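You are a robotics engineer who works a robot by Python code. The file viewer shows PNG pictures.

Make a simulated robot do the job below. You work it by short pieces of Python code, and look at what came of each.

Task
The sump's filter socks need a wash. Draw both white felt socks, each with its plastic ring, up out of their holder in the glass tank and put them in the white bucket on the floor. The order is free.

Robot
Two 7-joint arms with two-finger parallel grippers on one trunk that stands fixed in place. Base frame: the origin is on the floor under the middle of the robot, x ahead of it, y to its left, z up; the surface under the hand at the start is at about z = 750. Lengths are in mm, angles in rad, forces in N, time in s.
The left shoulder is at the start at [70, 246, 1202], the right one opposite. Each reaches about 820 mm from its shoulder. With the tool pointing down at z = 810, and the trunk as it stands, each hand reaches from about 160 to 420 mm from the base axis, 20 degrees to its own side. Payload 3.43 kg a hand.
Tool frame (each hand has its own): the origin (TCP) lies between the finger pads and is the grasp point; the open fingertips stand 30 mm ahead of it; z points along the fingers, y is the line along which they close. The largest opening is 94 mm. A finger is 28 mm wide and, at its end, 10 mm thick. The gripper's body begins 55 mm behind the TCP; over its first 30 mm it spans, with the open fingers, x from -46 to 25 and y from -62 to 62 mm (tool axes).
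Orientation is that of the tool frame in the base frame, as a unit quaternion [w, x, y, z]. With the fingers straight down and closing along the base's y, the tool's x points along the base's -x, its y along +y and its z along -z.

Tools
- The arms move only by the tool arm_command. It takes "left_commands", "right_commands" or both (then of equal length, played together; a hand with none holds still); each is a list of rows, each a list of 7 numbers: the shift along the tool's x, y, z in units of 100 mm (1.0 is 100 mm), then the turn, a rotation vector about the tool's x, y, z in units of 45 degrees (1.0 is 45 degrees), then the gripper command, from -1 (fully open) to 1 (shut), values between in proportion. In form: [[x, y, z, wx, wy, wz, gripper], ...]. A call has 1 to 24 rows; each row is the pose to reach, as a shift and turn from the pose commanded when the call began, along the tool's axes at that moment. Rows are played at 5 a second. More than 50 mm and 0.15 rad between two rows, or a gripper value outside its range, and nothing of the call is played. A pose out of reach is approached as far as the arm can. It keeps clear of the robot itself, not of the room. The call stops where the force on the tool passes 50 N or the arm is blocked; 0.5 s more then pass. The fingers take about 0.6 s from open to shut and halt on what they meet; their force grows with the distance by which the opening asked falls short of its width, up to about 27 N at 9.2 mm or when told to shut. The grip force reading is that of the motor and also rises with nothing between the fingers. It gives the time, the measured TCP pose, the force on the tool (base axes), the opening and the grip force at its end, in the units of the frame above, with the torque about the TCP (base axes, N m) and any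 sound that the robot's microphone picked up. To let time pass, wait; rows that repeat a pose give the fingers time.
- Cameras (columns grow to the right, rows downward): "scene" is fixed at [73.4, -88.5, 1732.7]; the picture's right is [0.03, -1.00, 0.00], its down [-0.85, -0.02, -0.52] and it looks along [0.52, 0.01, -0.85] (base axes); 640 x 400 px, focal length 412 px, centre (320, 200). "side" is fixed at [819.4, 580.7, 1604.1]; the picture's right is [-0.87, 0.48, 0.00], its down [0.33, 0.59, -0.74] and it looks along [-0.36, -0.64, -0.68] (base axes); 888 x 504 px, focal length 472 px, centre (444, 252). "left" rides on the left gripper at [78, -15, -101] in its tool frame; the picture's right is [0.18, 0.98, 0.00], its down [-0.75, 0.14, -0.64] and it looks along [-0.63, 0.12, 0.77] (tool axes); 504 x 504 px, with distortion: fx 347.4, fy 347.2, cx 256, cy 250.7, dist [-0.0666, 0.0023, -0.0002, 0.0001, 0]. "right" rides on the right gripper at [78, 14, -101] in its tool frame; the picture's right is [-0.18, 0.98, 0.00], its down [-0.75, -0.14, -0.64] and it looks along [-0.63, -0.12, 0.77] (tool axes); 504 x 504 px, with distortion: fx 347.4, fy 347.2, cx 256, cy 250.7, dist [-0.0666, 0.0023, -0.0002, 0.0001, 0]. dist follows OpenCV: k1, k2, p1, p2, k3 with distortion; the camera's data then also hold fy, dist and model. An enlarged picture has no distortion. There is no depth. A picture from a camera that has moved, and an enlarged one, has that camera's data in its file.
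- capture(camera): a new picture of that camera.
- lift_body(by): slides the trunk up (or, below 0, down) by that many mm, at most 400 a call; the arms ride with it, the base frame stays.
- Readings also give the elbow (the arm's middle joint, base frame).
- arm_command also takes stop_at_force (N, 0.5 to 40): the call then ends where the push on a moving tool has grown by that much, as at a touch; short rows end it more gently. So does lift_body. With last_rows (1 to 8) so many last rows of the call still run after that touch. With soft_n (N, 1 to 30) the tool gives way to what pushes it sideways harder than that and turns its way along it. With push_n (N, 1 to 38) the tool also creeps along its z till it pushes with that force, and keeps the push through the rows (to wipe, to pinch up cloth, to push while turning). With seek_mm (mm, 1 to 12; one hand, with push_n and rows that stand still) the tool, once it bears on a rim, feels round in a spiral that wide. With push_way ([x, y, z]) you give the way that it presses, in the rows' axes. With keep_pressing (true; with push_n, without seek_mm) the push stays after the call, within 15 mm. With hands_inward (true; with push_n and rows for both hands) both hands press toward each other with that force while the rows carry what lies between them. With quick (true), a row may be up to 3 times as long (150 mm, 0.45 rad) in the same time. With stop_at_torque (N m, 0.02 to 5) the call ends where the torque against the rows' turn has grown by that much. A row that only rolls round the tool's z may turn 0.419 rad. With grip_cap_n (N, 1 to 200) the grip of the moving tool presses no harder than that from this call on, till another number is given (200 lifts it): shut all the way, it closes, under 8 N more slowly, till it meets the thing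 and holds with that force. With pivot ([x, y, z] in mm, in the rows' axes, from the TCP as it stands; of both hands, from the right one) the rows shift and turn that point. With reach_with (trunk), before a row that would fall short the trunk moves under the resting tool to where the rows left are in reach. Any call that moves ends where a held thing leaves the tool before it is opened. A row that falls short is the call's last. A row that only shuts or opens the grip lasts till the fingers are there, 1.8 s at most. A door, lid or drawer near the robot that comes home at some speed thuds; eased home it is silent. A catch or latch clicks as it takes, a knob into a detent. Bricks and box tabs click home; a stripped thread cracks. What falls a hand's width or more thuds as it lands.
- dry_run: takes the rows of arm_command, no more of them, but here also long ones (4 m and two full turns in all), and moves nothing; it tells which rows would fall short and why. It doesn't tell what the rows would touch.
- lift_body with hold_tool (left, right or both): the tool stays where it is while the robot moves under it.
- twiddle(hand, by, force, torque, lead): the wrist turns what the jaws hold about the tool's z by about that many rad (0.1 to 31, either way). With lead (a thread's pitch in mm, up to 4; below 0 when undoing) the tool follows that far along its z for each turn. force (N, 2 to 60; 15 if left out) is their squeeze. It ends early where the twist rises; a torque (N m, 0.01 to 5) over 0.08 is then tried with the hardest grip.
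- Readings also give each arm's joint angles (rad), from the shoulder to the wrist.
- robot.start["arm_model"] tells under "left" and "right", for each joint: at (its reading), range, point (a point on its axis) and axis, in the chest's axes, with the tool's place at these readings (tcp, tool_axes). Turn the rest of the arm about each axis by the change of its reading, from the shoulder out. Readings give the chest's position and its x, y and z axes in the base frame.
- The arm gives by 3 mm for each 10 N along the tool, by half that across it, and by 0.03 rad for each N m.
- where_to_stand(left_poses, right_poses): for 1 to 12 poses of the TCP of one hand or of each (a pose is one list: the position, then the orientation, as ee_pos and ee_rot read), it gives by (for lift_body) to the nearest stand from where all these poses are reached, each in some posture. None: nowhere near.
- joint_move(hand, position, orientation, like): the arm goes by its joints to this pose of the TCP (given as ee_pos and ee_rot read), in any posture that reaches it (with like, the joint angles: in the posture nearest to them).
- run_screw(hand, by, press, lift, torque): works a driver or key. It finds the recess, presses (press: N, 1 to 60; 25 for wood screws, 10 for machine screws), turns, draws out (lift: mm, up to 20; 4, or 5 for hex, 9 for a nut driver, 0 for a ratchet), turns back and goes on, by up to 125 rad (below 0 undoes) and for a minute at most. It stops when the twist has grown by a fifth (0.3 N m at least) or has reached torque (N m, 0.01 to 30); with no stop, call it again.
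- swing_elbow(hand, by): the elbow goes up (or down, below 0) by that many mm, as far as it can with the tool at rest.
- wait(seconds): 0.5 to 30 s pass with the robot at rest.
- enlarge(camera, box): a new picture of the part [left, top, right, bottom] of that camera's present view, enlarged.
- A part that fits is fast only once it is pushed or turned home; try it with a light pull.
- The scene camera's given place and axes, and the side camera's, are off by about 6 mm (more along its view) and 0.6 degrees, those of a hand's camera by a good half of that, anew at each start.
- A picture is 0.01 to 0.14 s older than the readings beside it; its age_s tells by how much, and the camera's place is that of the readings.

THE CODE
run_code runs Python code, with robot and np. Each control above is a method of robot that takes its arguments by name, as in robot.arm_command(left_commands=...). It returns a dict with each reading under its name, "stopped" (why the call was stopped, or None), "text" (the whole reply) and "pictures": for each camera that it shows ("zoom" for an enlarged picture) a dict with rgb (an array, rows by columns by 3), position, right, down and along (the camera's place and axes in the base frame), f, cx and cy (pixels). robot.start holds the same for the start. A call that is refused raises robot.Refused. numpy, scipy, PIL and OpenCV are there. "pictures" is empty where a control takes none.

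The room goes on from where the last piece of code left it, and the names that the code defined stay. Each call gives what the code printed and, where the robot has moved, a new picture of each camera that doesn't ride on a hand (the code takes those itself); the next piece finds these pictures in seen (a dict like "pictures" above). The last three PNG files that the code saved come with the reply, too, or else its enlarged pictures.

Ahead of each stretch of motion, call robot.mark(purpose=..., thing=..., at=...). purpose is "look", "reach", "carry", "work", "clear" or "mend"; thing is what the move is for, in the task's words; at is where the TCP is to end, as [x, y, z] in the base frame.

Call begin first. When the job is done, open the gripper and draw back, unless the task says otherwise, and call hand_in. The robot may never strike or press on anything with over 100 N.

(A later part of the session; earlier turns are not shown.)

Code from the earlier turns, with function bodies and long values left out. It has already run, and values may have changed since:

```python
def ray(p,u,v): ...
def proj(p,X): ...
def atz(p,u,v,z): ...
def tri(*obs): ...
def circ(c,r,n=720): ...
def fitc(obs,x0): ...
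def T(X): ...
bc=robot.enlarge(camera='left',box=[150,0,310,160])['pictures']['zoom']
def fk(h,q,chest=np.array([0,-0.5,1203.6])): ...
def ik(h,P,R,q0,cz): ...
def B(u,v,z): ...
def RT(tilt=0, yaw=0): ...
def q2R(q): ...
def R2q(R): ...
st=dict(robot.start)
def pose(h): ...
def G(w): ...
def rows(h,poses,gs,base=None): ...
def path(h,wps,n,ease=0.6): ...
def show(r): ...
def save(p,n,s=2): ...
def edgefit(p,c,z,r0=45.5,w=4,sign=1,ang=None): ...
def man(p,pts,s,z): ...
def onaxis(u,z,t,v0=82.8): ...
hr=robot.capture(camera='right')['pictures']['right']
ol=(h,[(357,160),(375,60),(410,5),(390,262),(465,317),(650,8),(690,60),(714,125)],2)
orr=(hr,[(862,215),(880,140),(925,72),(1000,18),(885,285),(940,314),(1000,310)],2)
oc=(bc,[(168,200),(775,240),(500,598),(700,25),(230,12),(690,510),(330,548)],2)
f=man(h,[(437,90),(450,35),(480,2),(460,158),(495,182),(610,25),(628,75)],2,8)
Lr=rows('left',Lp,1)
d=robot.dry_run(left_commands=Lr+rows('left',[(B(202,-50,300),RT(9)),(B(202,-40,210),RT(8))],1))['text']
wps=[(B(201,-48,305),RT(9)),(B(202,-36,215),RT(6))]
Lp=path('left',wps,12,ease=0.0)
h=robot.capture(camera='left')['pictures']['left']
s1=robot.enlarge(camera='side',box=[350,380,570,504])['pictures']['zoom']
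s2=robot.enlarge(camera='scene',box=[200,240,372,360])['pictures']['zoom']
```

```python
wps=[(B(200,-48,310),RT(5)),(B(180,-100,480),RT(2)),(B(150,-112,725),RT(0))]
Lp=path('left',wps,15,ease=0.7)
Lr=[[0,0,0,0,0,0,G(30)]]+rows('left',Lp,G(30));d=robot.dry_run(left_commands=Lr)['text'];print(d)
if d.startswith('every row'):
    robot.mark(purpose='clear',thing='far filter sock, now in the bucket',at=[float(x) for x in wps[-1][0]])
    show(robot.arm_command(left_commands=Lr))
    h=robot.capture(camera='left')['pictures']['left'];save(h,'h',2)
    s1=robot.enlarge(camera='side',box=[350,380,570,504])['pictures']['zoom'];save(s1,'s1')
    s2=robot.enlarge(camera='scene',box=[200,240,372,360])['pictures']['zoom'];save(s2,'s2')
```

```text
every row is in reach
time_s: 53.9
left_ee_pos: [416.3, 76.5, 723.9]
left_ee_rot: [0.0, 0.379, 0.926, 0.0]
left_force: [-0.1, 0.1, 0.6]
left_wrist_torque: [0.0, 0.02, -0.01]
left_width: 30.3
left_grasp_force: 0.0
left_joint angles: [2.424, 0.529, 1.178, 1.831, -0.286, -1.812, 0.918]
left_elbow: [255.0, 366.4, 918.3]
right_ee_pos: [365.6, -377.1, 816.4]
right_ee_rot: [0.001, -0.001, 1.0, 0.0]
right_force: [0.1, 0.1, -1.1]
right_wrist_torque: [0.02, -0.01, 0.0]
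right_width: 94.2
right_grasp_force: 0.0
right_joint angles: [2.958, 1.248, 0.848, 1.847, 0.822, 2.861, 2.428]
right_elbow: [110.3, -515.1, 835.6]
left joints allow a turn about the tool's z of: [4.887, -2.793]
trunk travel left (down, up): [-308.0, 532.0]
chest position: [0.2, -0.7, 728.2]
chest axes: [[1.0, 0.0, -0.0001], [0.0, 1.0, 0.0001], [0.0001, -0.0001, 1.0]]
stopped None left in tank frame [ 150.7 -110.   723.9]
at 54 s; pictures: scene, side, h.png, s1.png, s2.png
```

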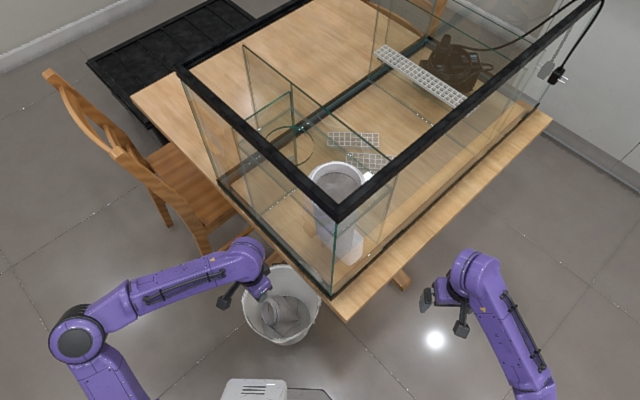

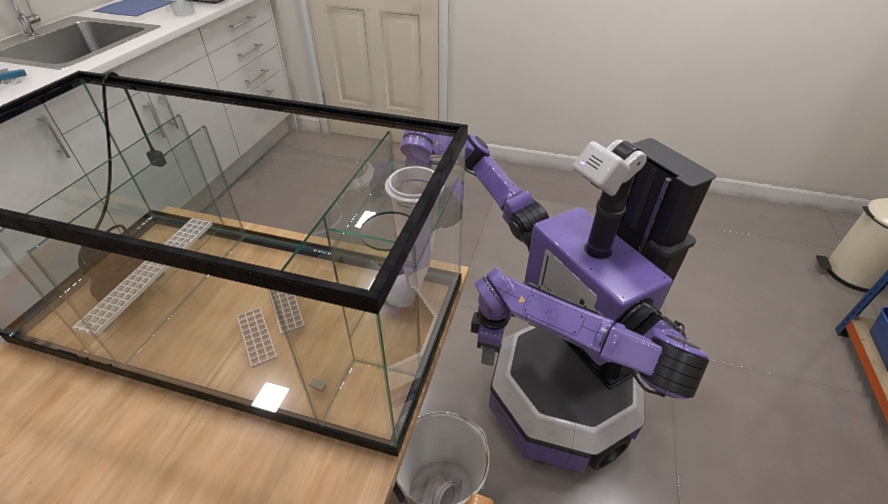

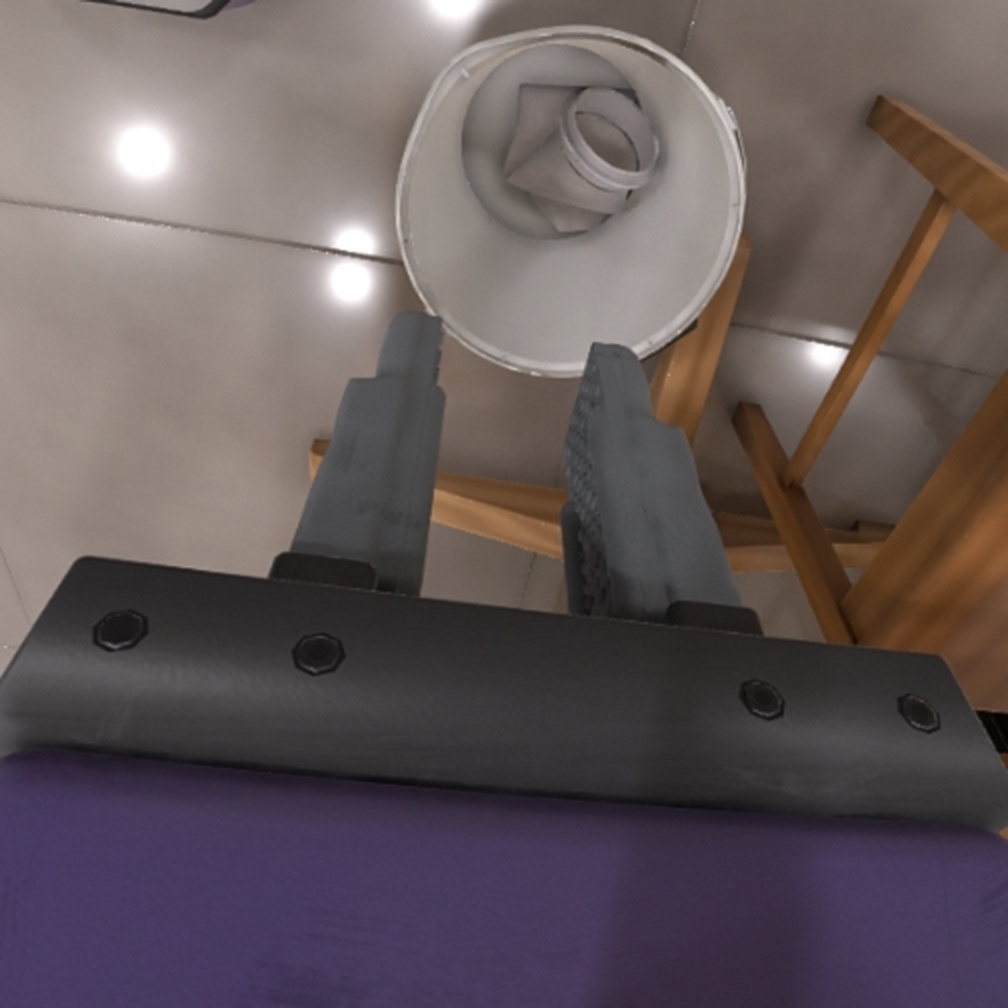

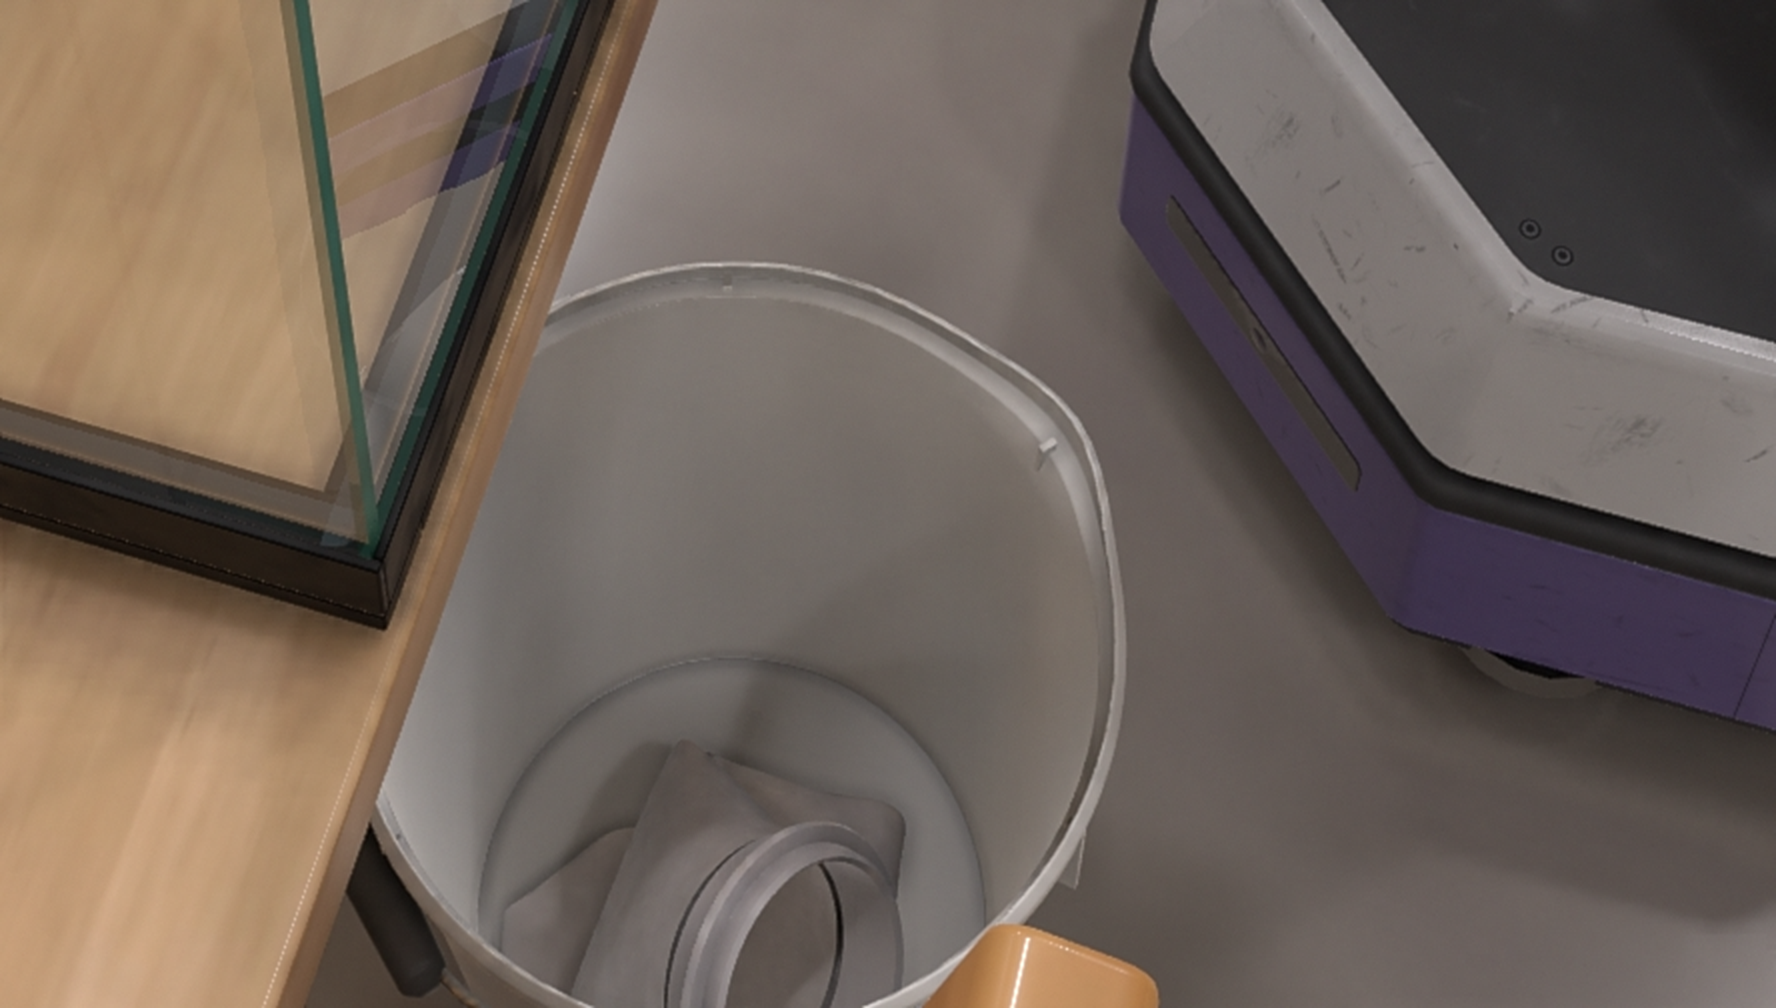

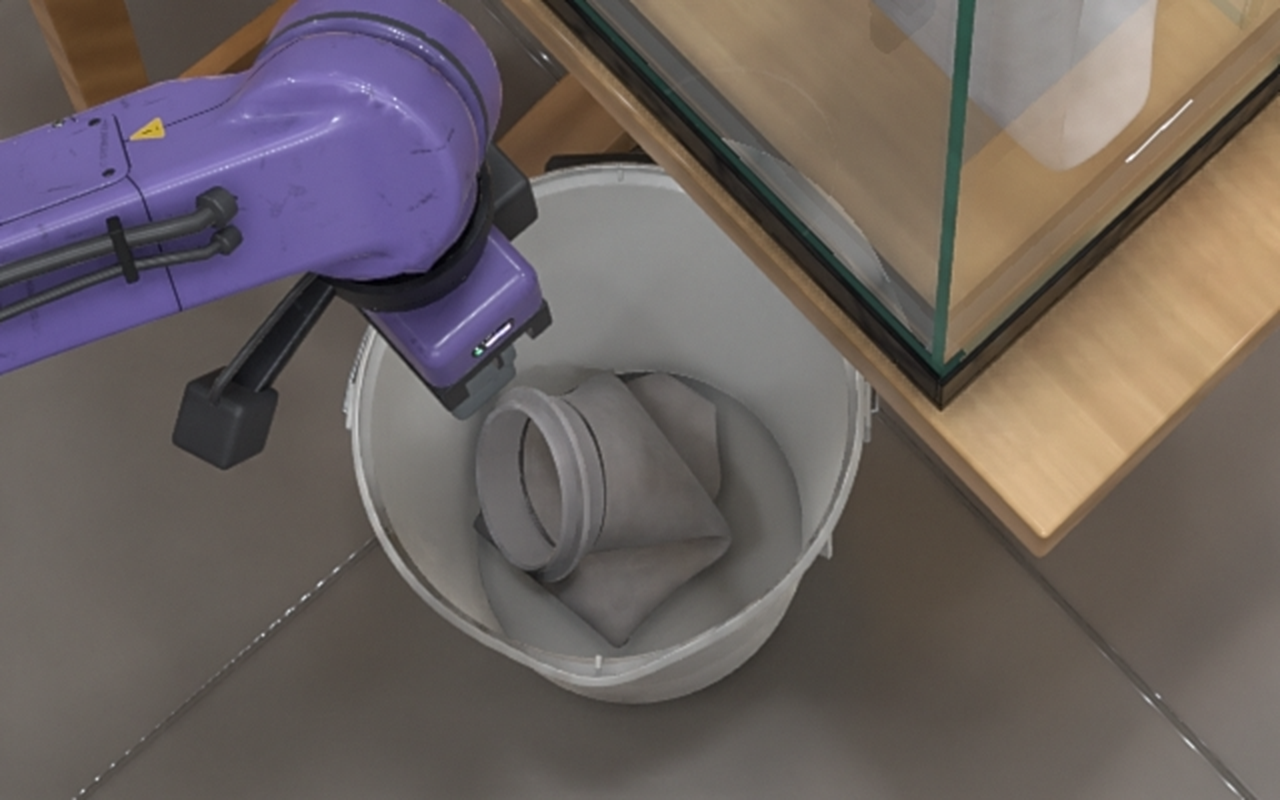

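```python
robot.mark(purpose='reach',thing='near filter sock, by its plastic ring',at=[float(x) for x in B(119.5,83,1113)])
r=robot.lift_body(by=400);print(r['stopped'])
if r['stopped'] is None: r=robot.lift_body(by=130)
st.update({k:v for k,v in r.items() if k!='pictures'});print(r['stopped'],T(pose('left')[0]))
wps=[(B(134,-10,1256),RT()),(B(122,68,1238),RT()),(B(119.7,82,1190),RT()),(B(119.5,83,1130),RT())]
Lp=path('left',wps,14,ease=0.8);Lr=rows('left',Lp,G(15));d=robot.dry_run(left_commands=Lr)['text'];print(d)
if d.startswith('every row') and st['left_ee_pos'][2]>1240:
    show(robot.arm_command(left_commands=Lr))
    h=robot.capture(camera='left')['pictures']['left'];save(h,'h',2)
    e4=robot.enlarge(camera='left',box=[0,20,300,320])['pictures']['zoom'];save(e4,'e4')
    P,R=pose('left')
    for z in (1088,1089,1090,1091):
        f=edgefit(e4,B(73.5,83,0),z,45,2.5,ang=np.radians(45+np.r_[np.arange(-200,-60,4),np.arange(0,40,3)]))
        print(z,f,T(f[0]),R.T@(np.r_[f[0][:2],z]-P))
```

```text
None
None [ 150.4 -108.7 1253.2]
every row is in reach
time_s: 64.6
left_ee_pos: [530.2, -83.1, 1131.1]
left_ee_rot: [0.002, 0.382, 0.924, -0.001]
left_force: [0.5, -0.3, 0.2]
left_wrist_torque: [-0.03, 0.0, -0.02]
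left_width: 15.3
left_grasp_force: 0.0
left_joint angles: [2.007, -0.112, 1.114, 1.063, -0.436, -1.656, 0.726]
left_elbow: [331.0, 189.3, 1367.2]
right_ee_pos: [363.5, -376.0, 1345.7]
right_ee_rot: [0.001, -0.001, 1.0, 0.0]
right_force: [0.4, 0.2, -0.6]
right_wrist_torque: [0.02, -0.03, -0.01]
right_width: 94.2
right_grasp_force: 0.1
right_joint angles: [2.965, 1.25, 0.84, 1.848, 0.826, 2.855, 2.431]
right_elbow: [108.6, -516.2, 1365.4]
left joints allow a turn about the tool's z of: [4.363, -2.269]
trunk travel left (down, up): [-838.0, 2.0]
chest position: [0.4, -1.4, 1257.4]
chest axes: [[1.0, 0.0, -0.0002], [0.0, 1.0, 0.0003], [0.0002, -0.0003, 1.0]]
stopped None left in tank frame [ 117.4   83.2 1131.1]
1088 (array([ 497.774, -113.87 ,   45.582]), 0.04, 49) [72.7 81.8 45.6] [  1.424 -44.671  43.108]
1089 (array([ 497.552, -113.343,   45.266]), 0.03, 49) [72.9 81.3 45.3] [  1.949 -44.454  42.106]
1090 (array([ 497.329, -112.815,   44.952]), 0.04, 49) [73.1 80.7 45. ] [  2.475 -44.239  41.104]
1091 (array([ 497.109, -112.293,   44.632]), 0.04, 49) [73.3 80.2 44.6] [  2.995 -44.025  40.101]
at 65 s; pictures: scene, side, h.png, e4.png
```

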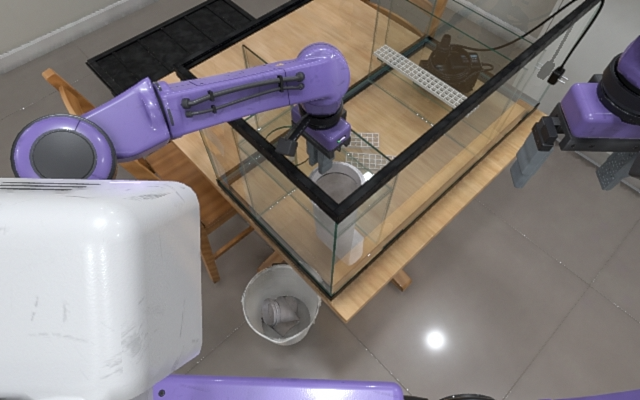

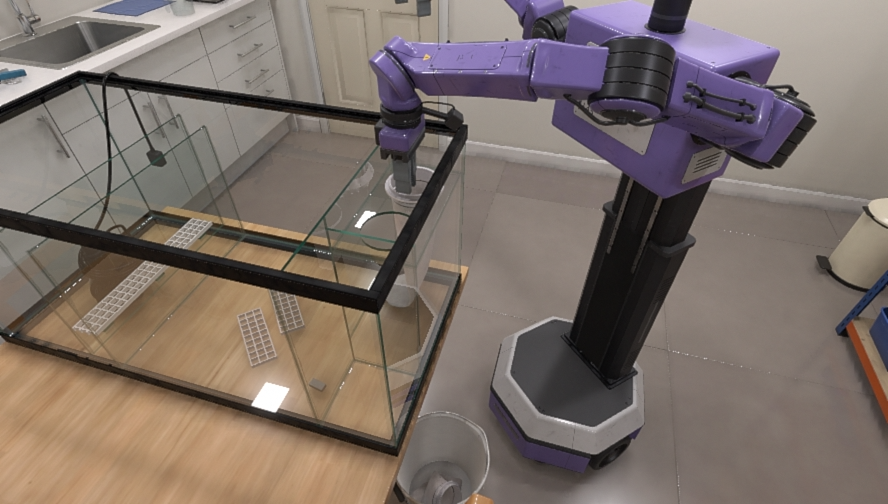

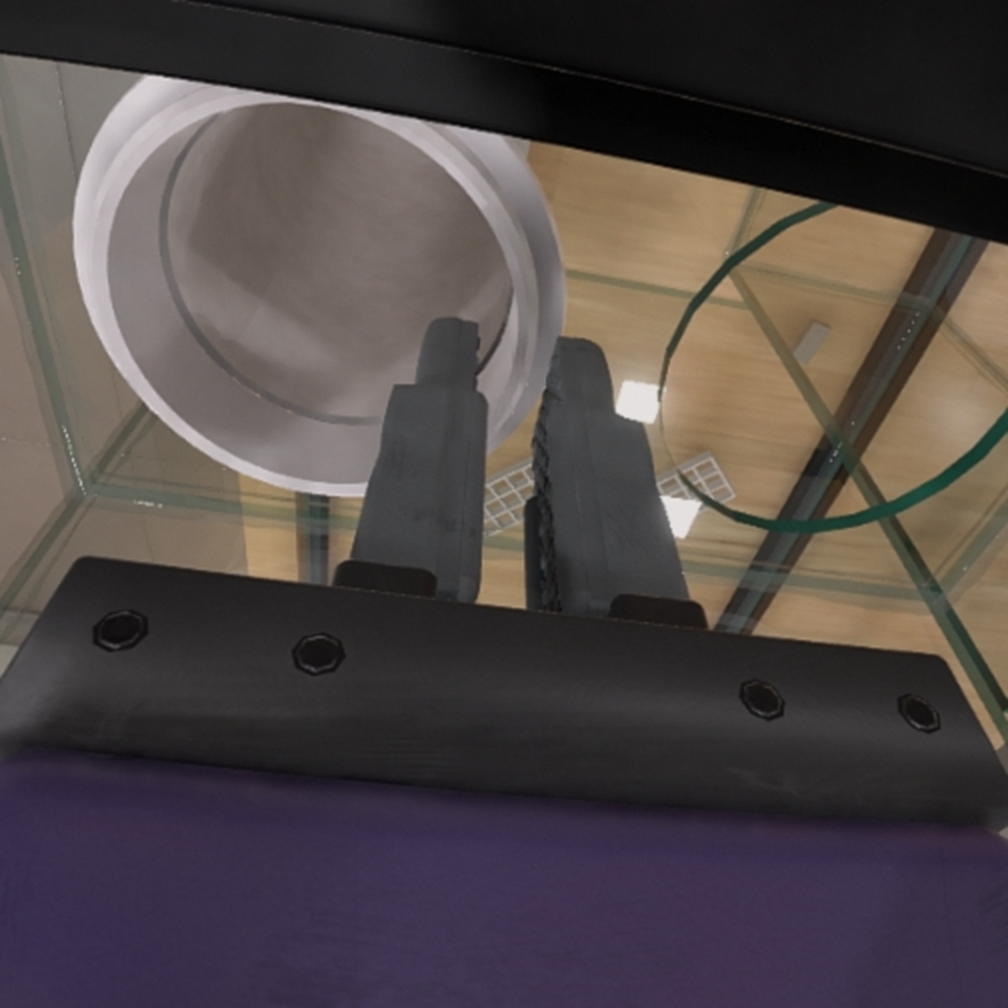

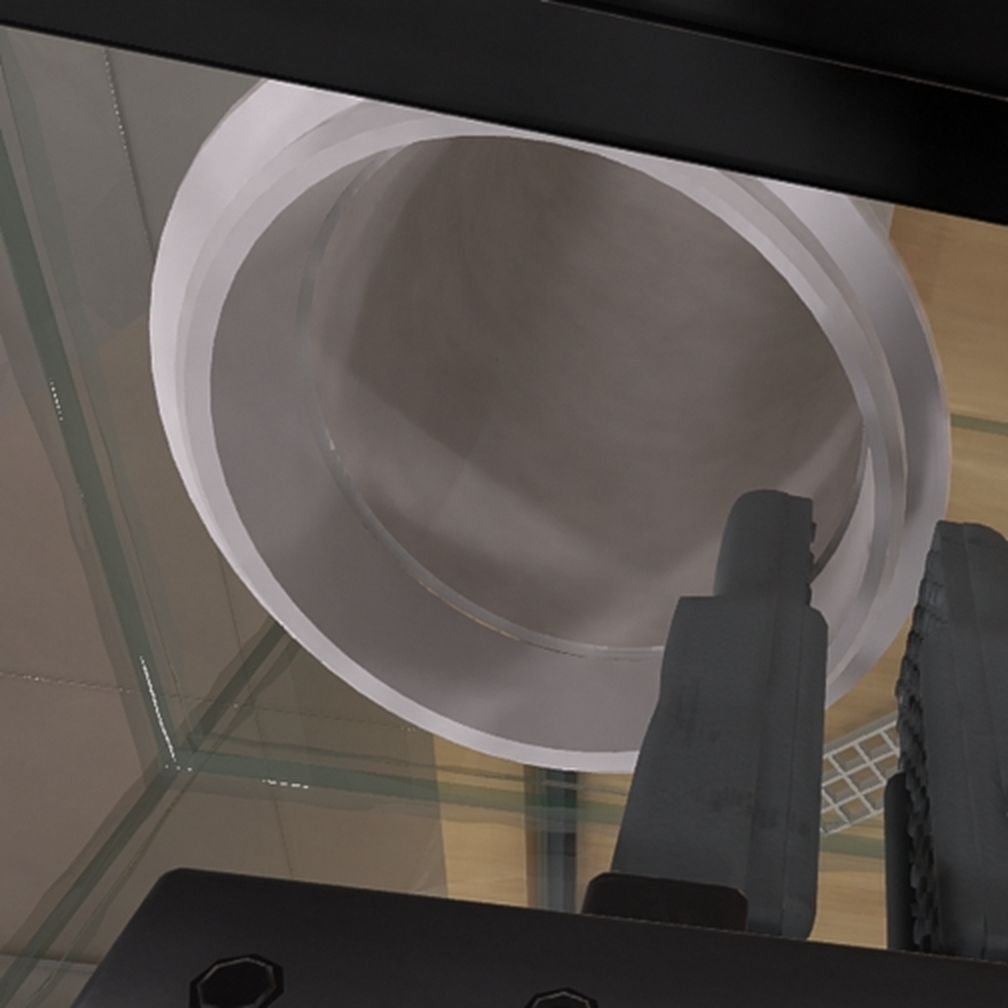

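```python
zs=[1126,1122,1119,1117]+list(np.arange(1116,1106.9,-1.))
r=robot.arm_command(left_commands=rows('left',[(B(119.0,82,z),RT()) for z in zs],G(15)),stop_at_force=3)
st.update({k:v for k,v in r.items() if k!='pictures'});print(r['stopped'],T(pose('left')[0]),r['left_force'])
e4=robot.enlarge(camera='left',box=[0,40,300,340])['pictures']['zoom'];save(e4,'e4')
P,R=pose('left')
f=edgefit(e4,B(73,81.5,0),1089,45,2.,ang=np.radians(45+np.r_[np.arange(-200,-70,4),np.arange(20,50,3)]));c=R.T@(np.r_[f[0][:2],1089]-P);print(f,c)
if r['stopped'] and abs(P[2]-1113)<2 and abs(c[1]+46)<2.5:
    r=robot.arm_command(left_commands=[[0,0,0,0,0,0,1]]);st.update({k:v for k,v in r.items() if k!='pictures'})
    print(r['left_width'],r['left_grasp_force'],r['left_force'],T(pose('left')[0]))
    h=robot.capture(camera='left')['pictures']['left'];save(h,'h',2)
```

```text
stopped in row 11 (left hand): the force on the tool changed by as much as was asked; the commanded pose now lies on the row's line, as far along as the tool got [ 119.1   82.  1114.2] [-0.1, 0.0, 0.8]
(array([ 497.487, -113.926,   45.389]), 0.03, 43) [  0.397 -46.656  25.272]
6.4 26.7 [0.2, -0.3, 1.3] [ 119.2   82.1 1114.5]
at 68 s; pictures: scene, side, e4.png, h.png
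```

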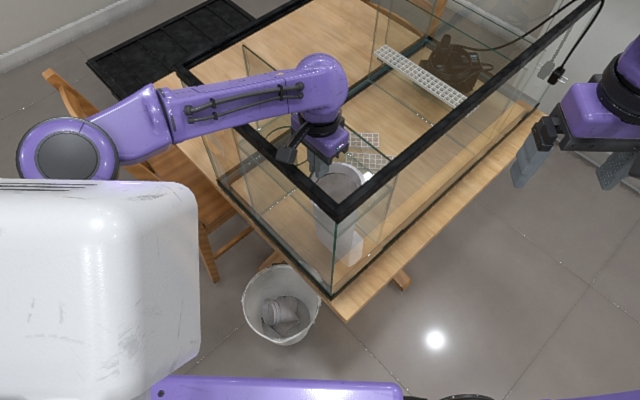

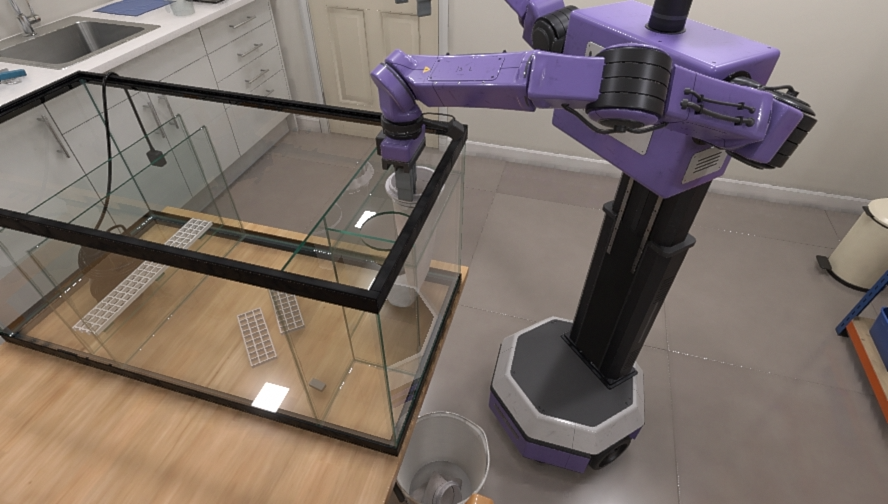

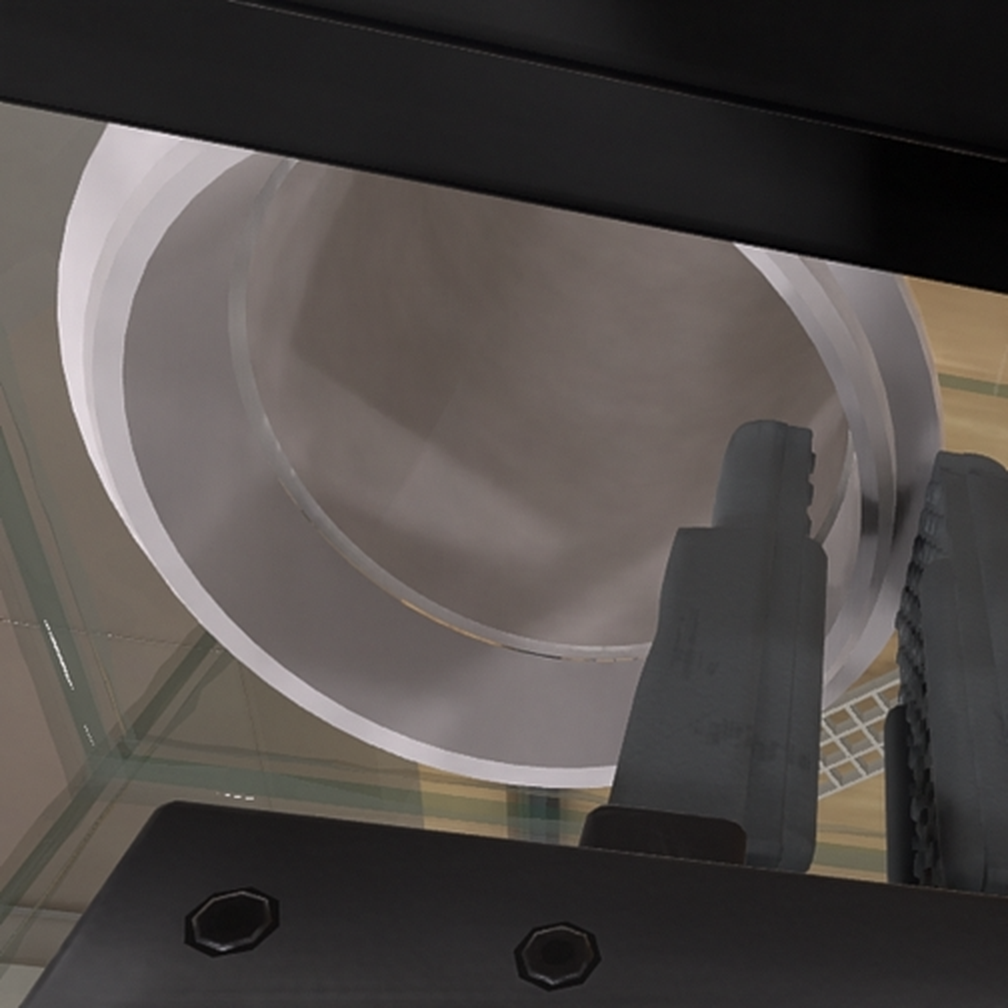

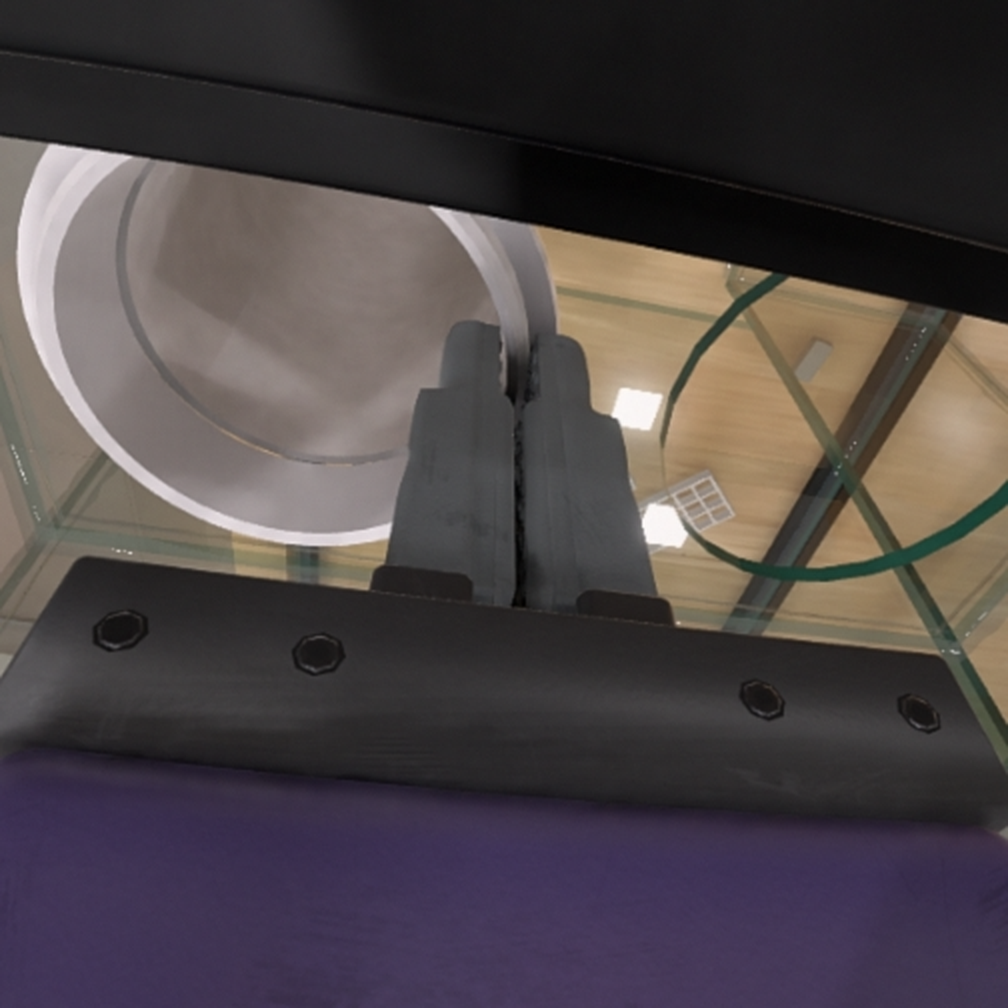

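```python
wps=[onaxis(120.5,1190,0,82),onaxis(121,1255,0,82),onaxis(121,1320,2.5,82),onaxis(121,1370,5,82),onaxis(121,1410,7.3,82),(B(122,3,1475),RT(12))]
Lp=path('left',wps,24,ease=0)
Lr=rows('left',Lp,1);d=robot.dry_run(left_commands=Lr)['text'];print(d)
if d.startswith('every row'):
    robot.mark(purpose='work',thing='near filter sock: draw it up out of the holder',at=[float(x) for x in wps[-1][0]])
    show(robot.arm_command(left_commands=Lr,stop_at_force=7))
    h=robot.capture(camera='left')['pictures']['left'];save(h,'h',2)
    s1=robot.enlarge(camera='side',box=[300,0,540,240])['pictures']['zoom'];save(s1,'s1')
    s2=robot.enlarge(camera='scene',box=[200,0,450,240])['pictures']['zoom'];save(s2,'s2')
```

```text
every row is in reach
time_s: 83.5
left_ee_pos: [474.9, -23.1, 1473.2]
left_ee_rot: [0.096, 0.379, 0.919, -0.039]
left_force: [0.1, 0.2, 0.3]
left_wrist_torque: [0.0, -0.01, -0.02]
left_width: 6.3
left_grasp_force: 27.0
left_joint angles: [2.501, -0.023, 1.304, 0.757, 0.147, -2.339, 0.948]
left_elbow: [249.5, 207.0, 1483.9]
right_ee_pos: [363.4, -375.8, 1345.8]
right_ee_rot: [0.001, -0.001, 1.0, 0.0]
right_force: [-0.2, -0.9, 0.0]
right_wrist_torque: [-0.01, 0.0, 0.0]
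right_width: 94.2
right_grasp_force: 0.0
right_joint angles: [2.964, 1.251, 0.841, 1.85, 0.826, 2.855, 2.433]
right_elbow: [108.6, -516.2, 1365.4]
left joints allow a turn about the tool's z of: [4.538, -2.443]
trunk travel left (down, up): [-838.0, 2.0]
chest position: [0.1, -0.3, 1257.7]
chest axes: [[1.0, 0.0, -0.0001], [0.0, 1.0, 0.0001], [0.0001, -0.0001, 1.0]]
stopped None left in tank frame [ 121.1    1.7 1473.2]
at 84 s; pictures: scene, side, h.png, s1.png, s2.png
```

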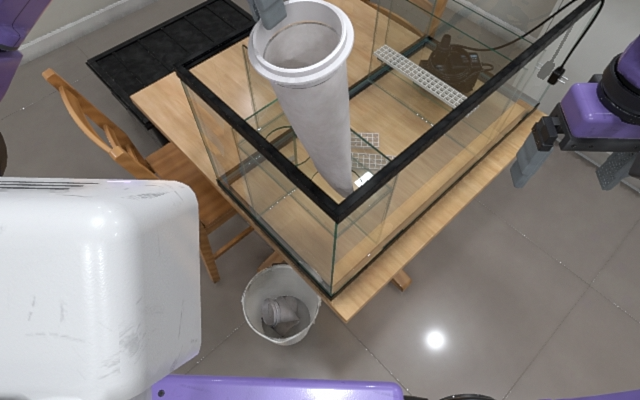

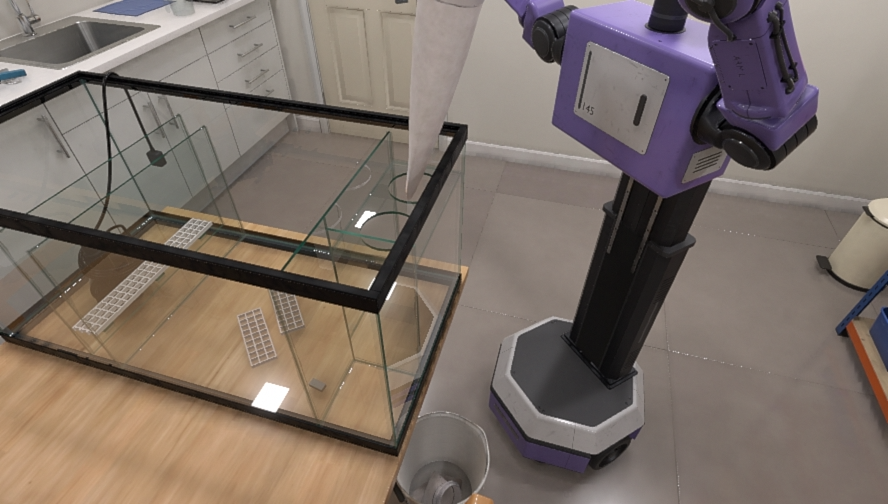

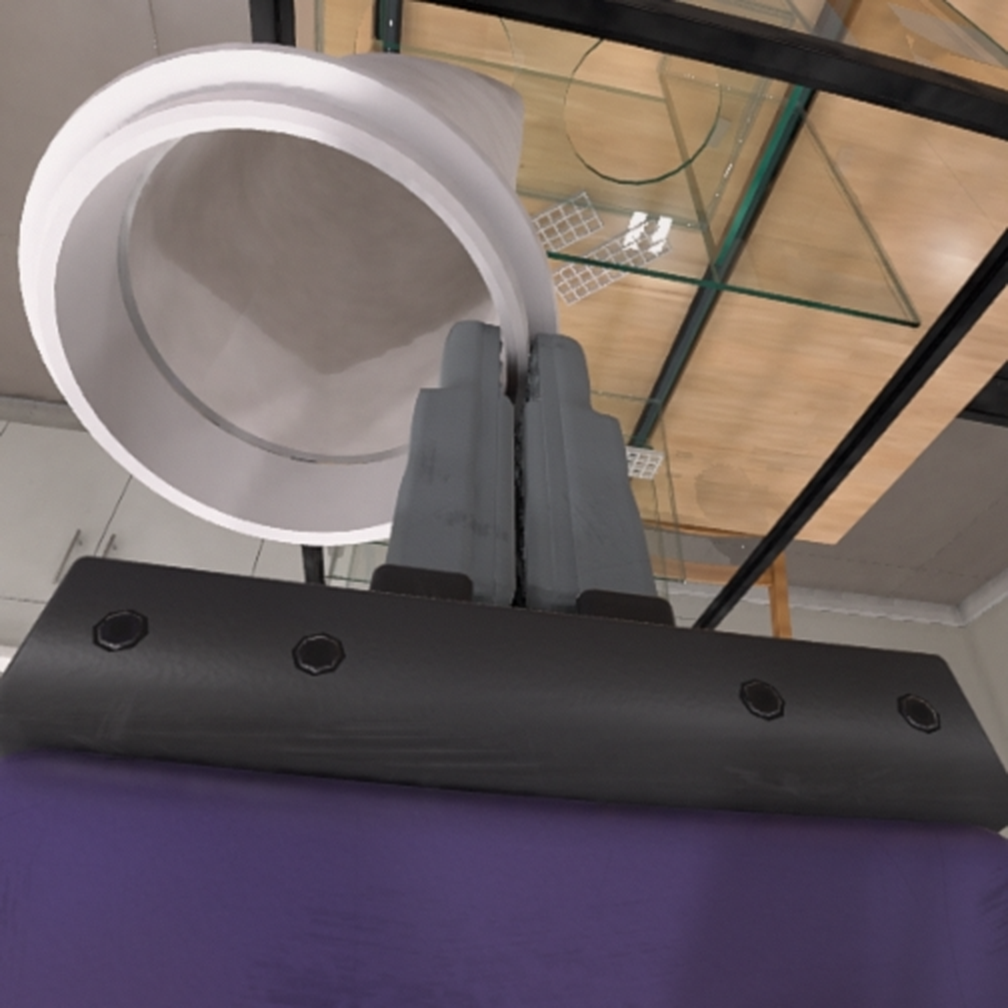

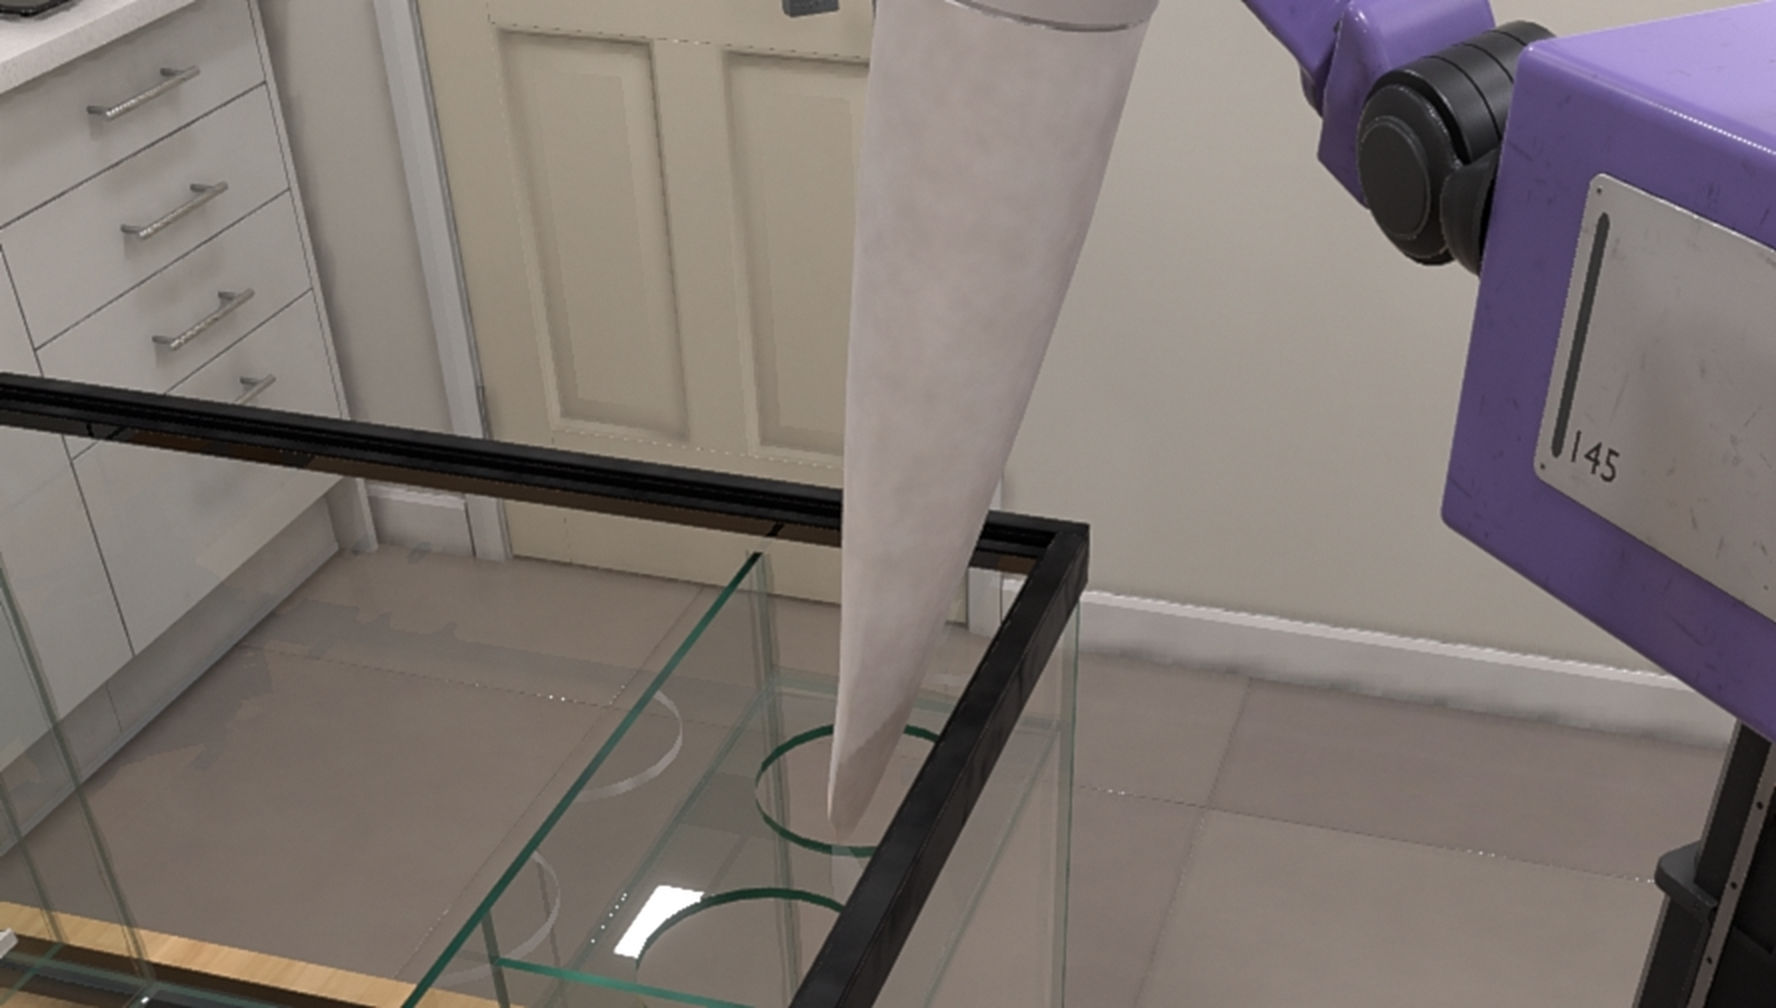

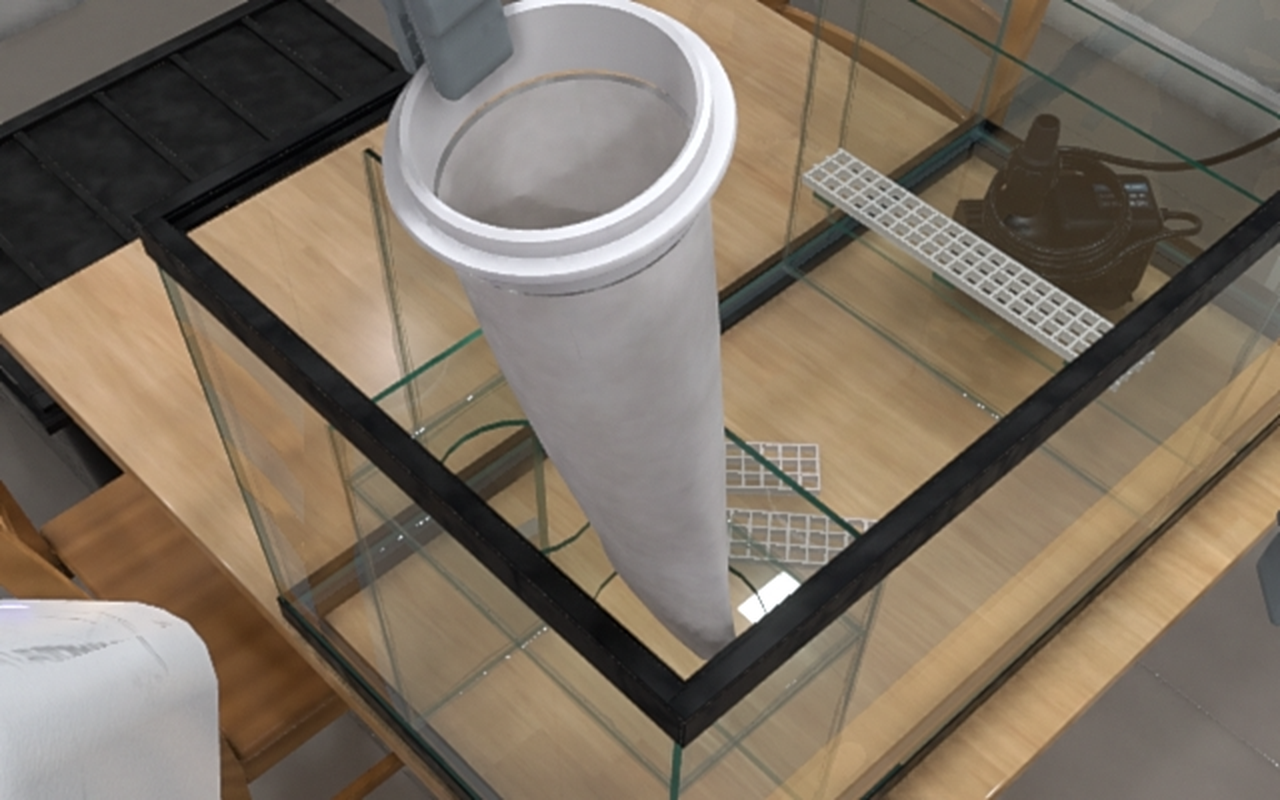

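```python
wps=[(B(132,-25,1517),RT(16.5)),(B(150,-80,1575),RT(22.5)),(B(159,-135,1582),RT(19)),(B(167,-165,1555),RT(13)),(B(190,-160,1455),RT(7)),(B(238,-118,1250),RT(4))]
Lp=path('left',wps,24,ease=0.7)
Lr=rows('left',Lp,1);d=robot.dry_run(left_commands=Lr)['text'];print(d)
if d.startswith('every row'):
    robot.mark(purpose='carry',thing='near filter sock into the white bucket',at=[float(x) for x in B(222,-25,225)])
    r=robot.arm_command(left_commands=Lr);X=T(np.array(r['left_ee_pos']));print(r['stopped'],X,r['left_width'],r['left_force'])
    if r['stopped'] is None and X[1]<-108 and r['left_width']>4:
        r=robot.lift_body(by=-400);print(r['stopped'])
        if r['stopped'] is None: r=robot.lift_body(by=-130)
    show(r)
    h=robot.capture(camera='left')['pictures']['left'];save(h,'h',2)
    s1=robot.enlarge(camera='side',box=[330,260,620,504])['pictures']['zoom'];save(s1,'s1')
    s2=robot.enlarge(camera='scene',box=[180,230,372,360])['pictures']['zoom'];save(s2,'s2')
```

```text
every row is in reach
None [ 239.8 -116.3 1250.7] 6.3 [0.0, -0.5, -0.7]
None
time_s: 97.3
left_ee_pos: [474.2, 145.1, 721.2]
left_ee_rot: [0.034, 0.378, 0.925, -0.013]
left_force: [0.4, -0.9, 0.1]
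left_wrist_torque: [-0.03, -0.05, -0.02]
left_width: 6.3
left_grasp_force: 27.0
left_joint angles: [2.164, 0.742, 1.381, 1.766, -0.463, -1.995, 0.894]
left_elbow: [266.4, 419.8, 855.1]
right_ee_pos: [363.9, -377.0, 817.9]
right_ee_rot: [0.001, -0.001, 1.0, 0.0]
right_force: [0.9, -0.1, 0.4]
right_wrist_torque: [-0.01, -0.02, 0.0]
right_width: 94.2
right_grasp_force: 0.0
right_joint angles: [2.964, 1.248, 0.841, 1.847, 0.824, 2.855, 2.429]
right_elbow: [107.0, -513.3, 834.7]
trunk travel left (down, up): [-308.0, 532.0]
chest position: [-1.1, -0.1, 728.3]
chest axes: [[1.0, 0.0, -0.0002], [0.0, 1.0, 0.0], [0.0002, 0.0, 1.0]]
stopped None left in tank frame [ 240.2 -117.1  721.2]
at 97 s; pictures: scene, side, h.png, s1.png, s2.png
```

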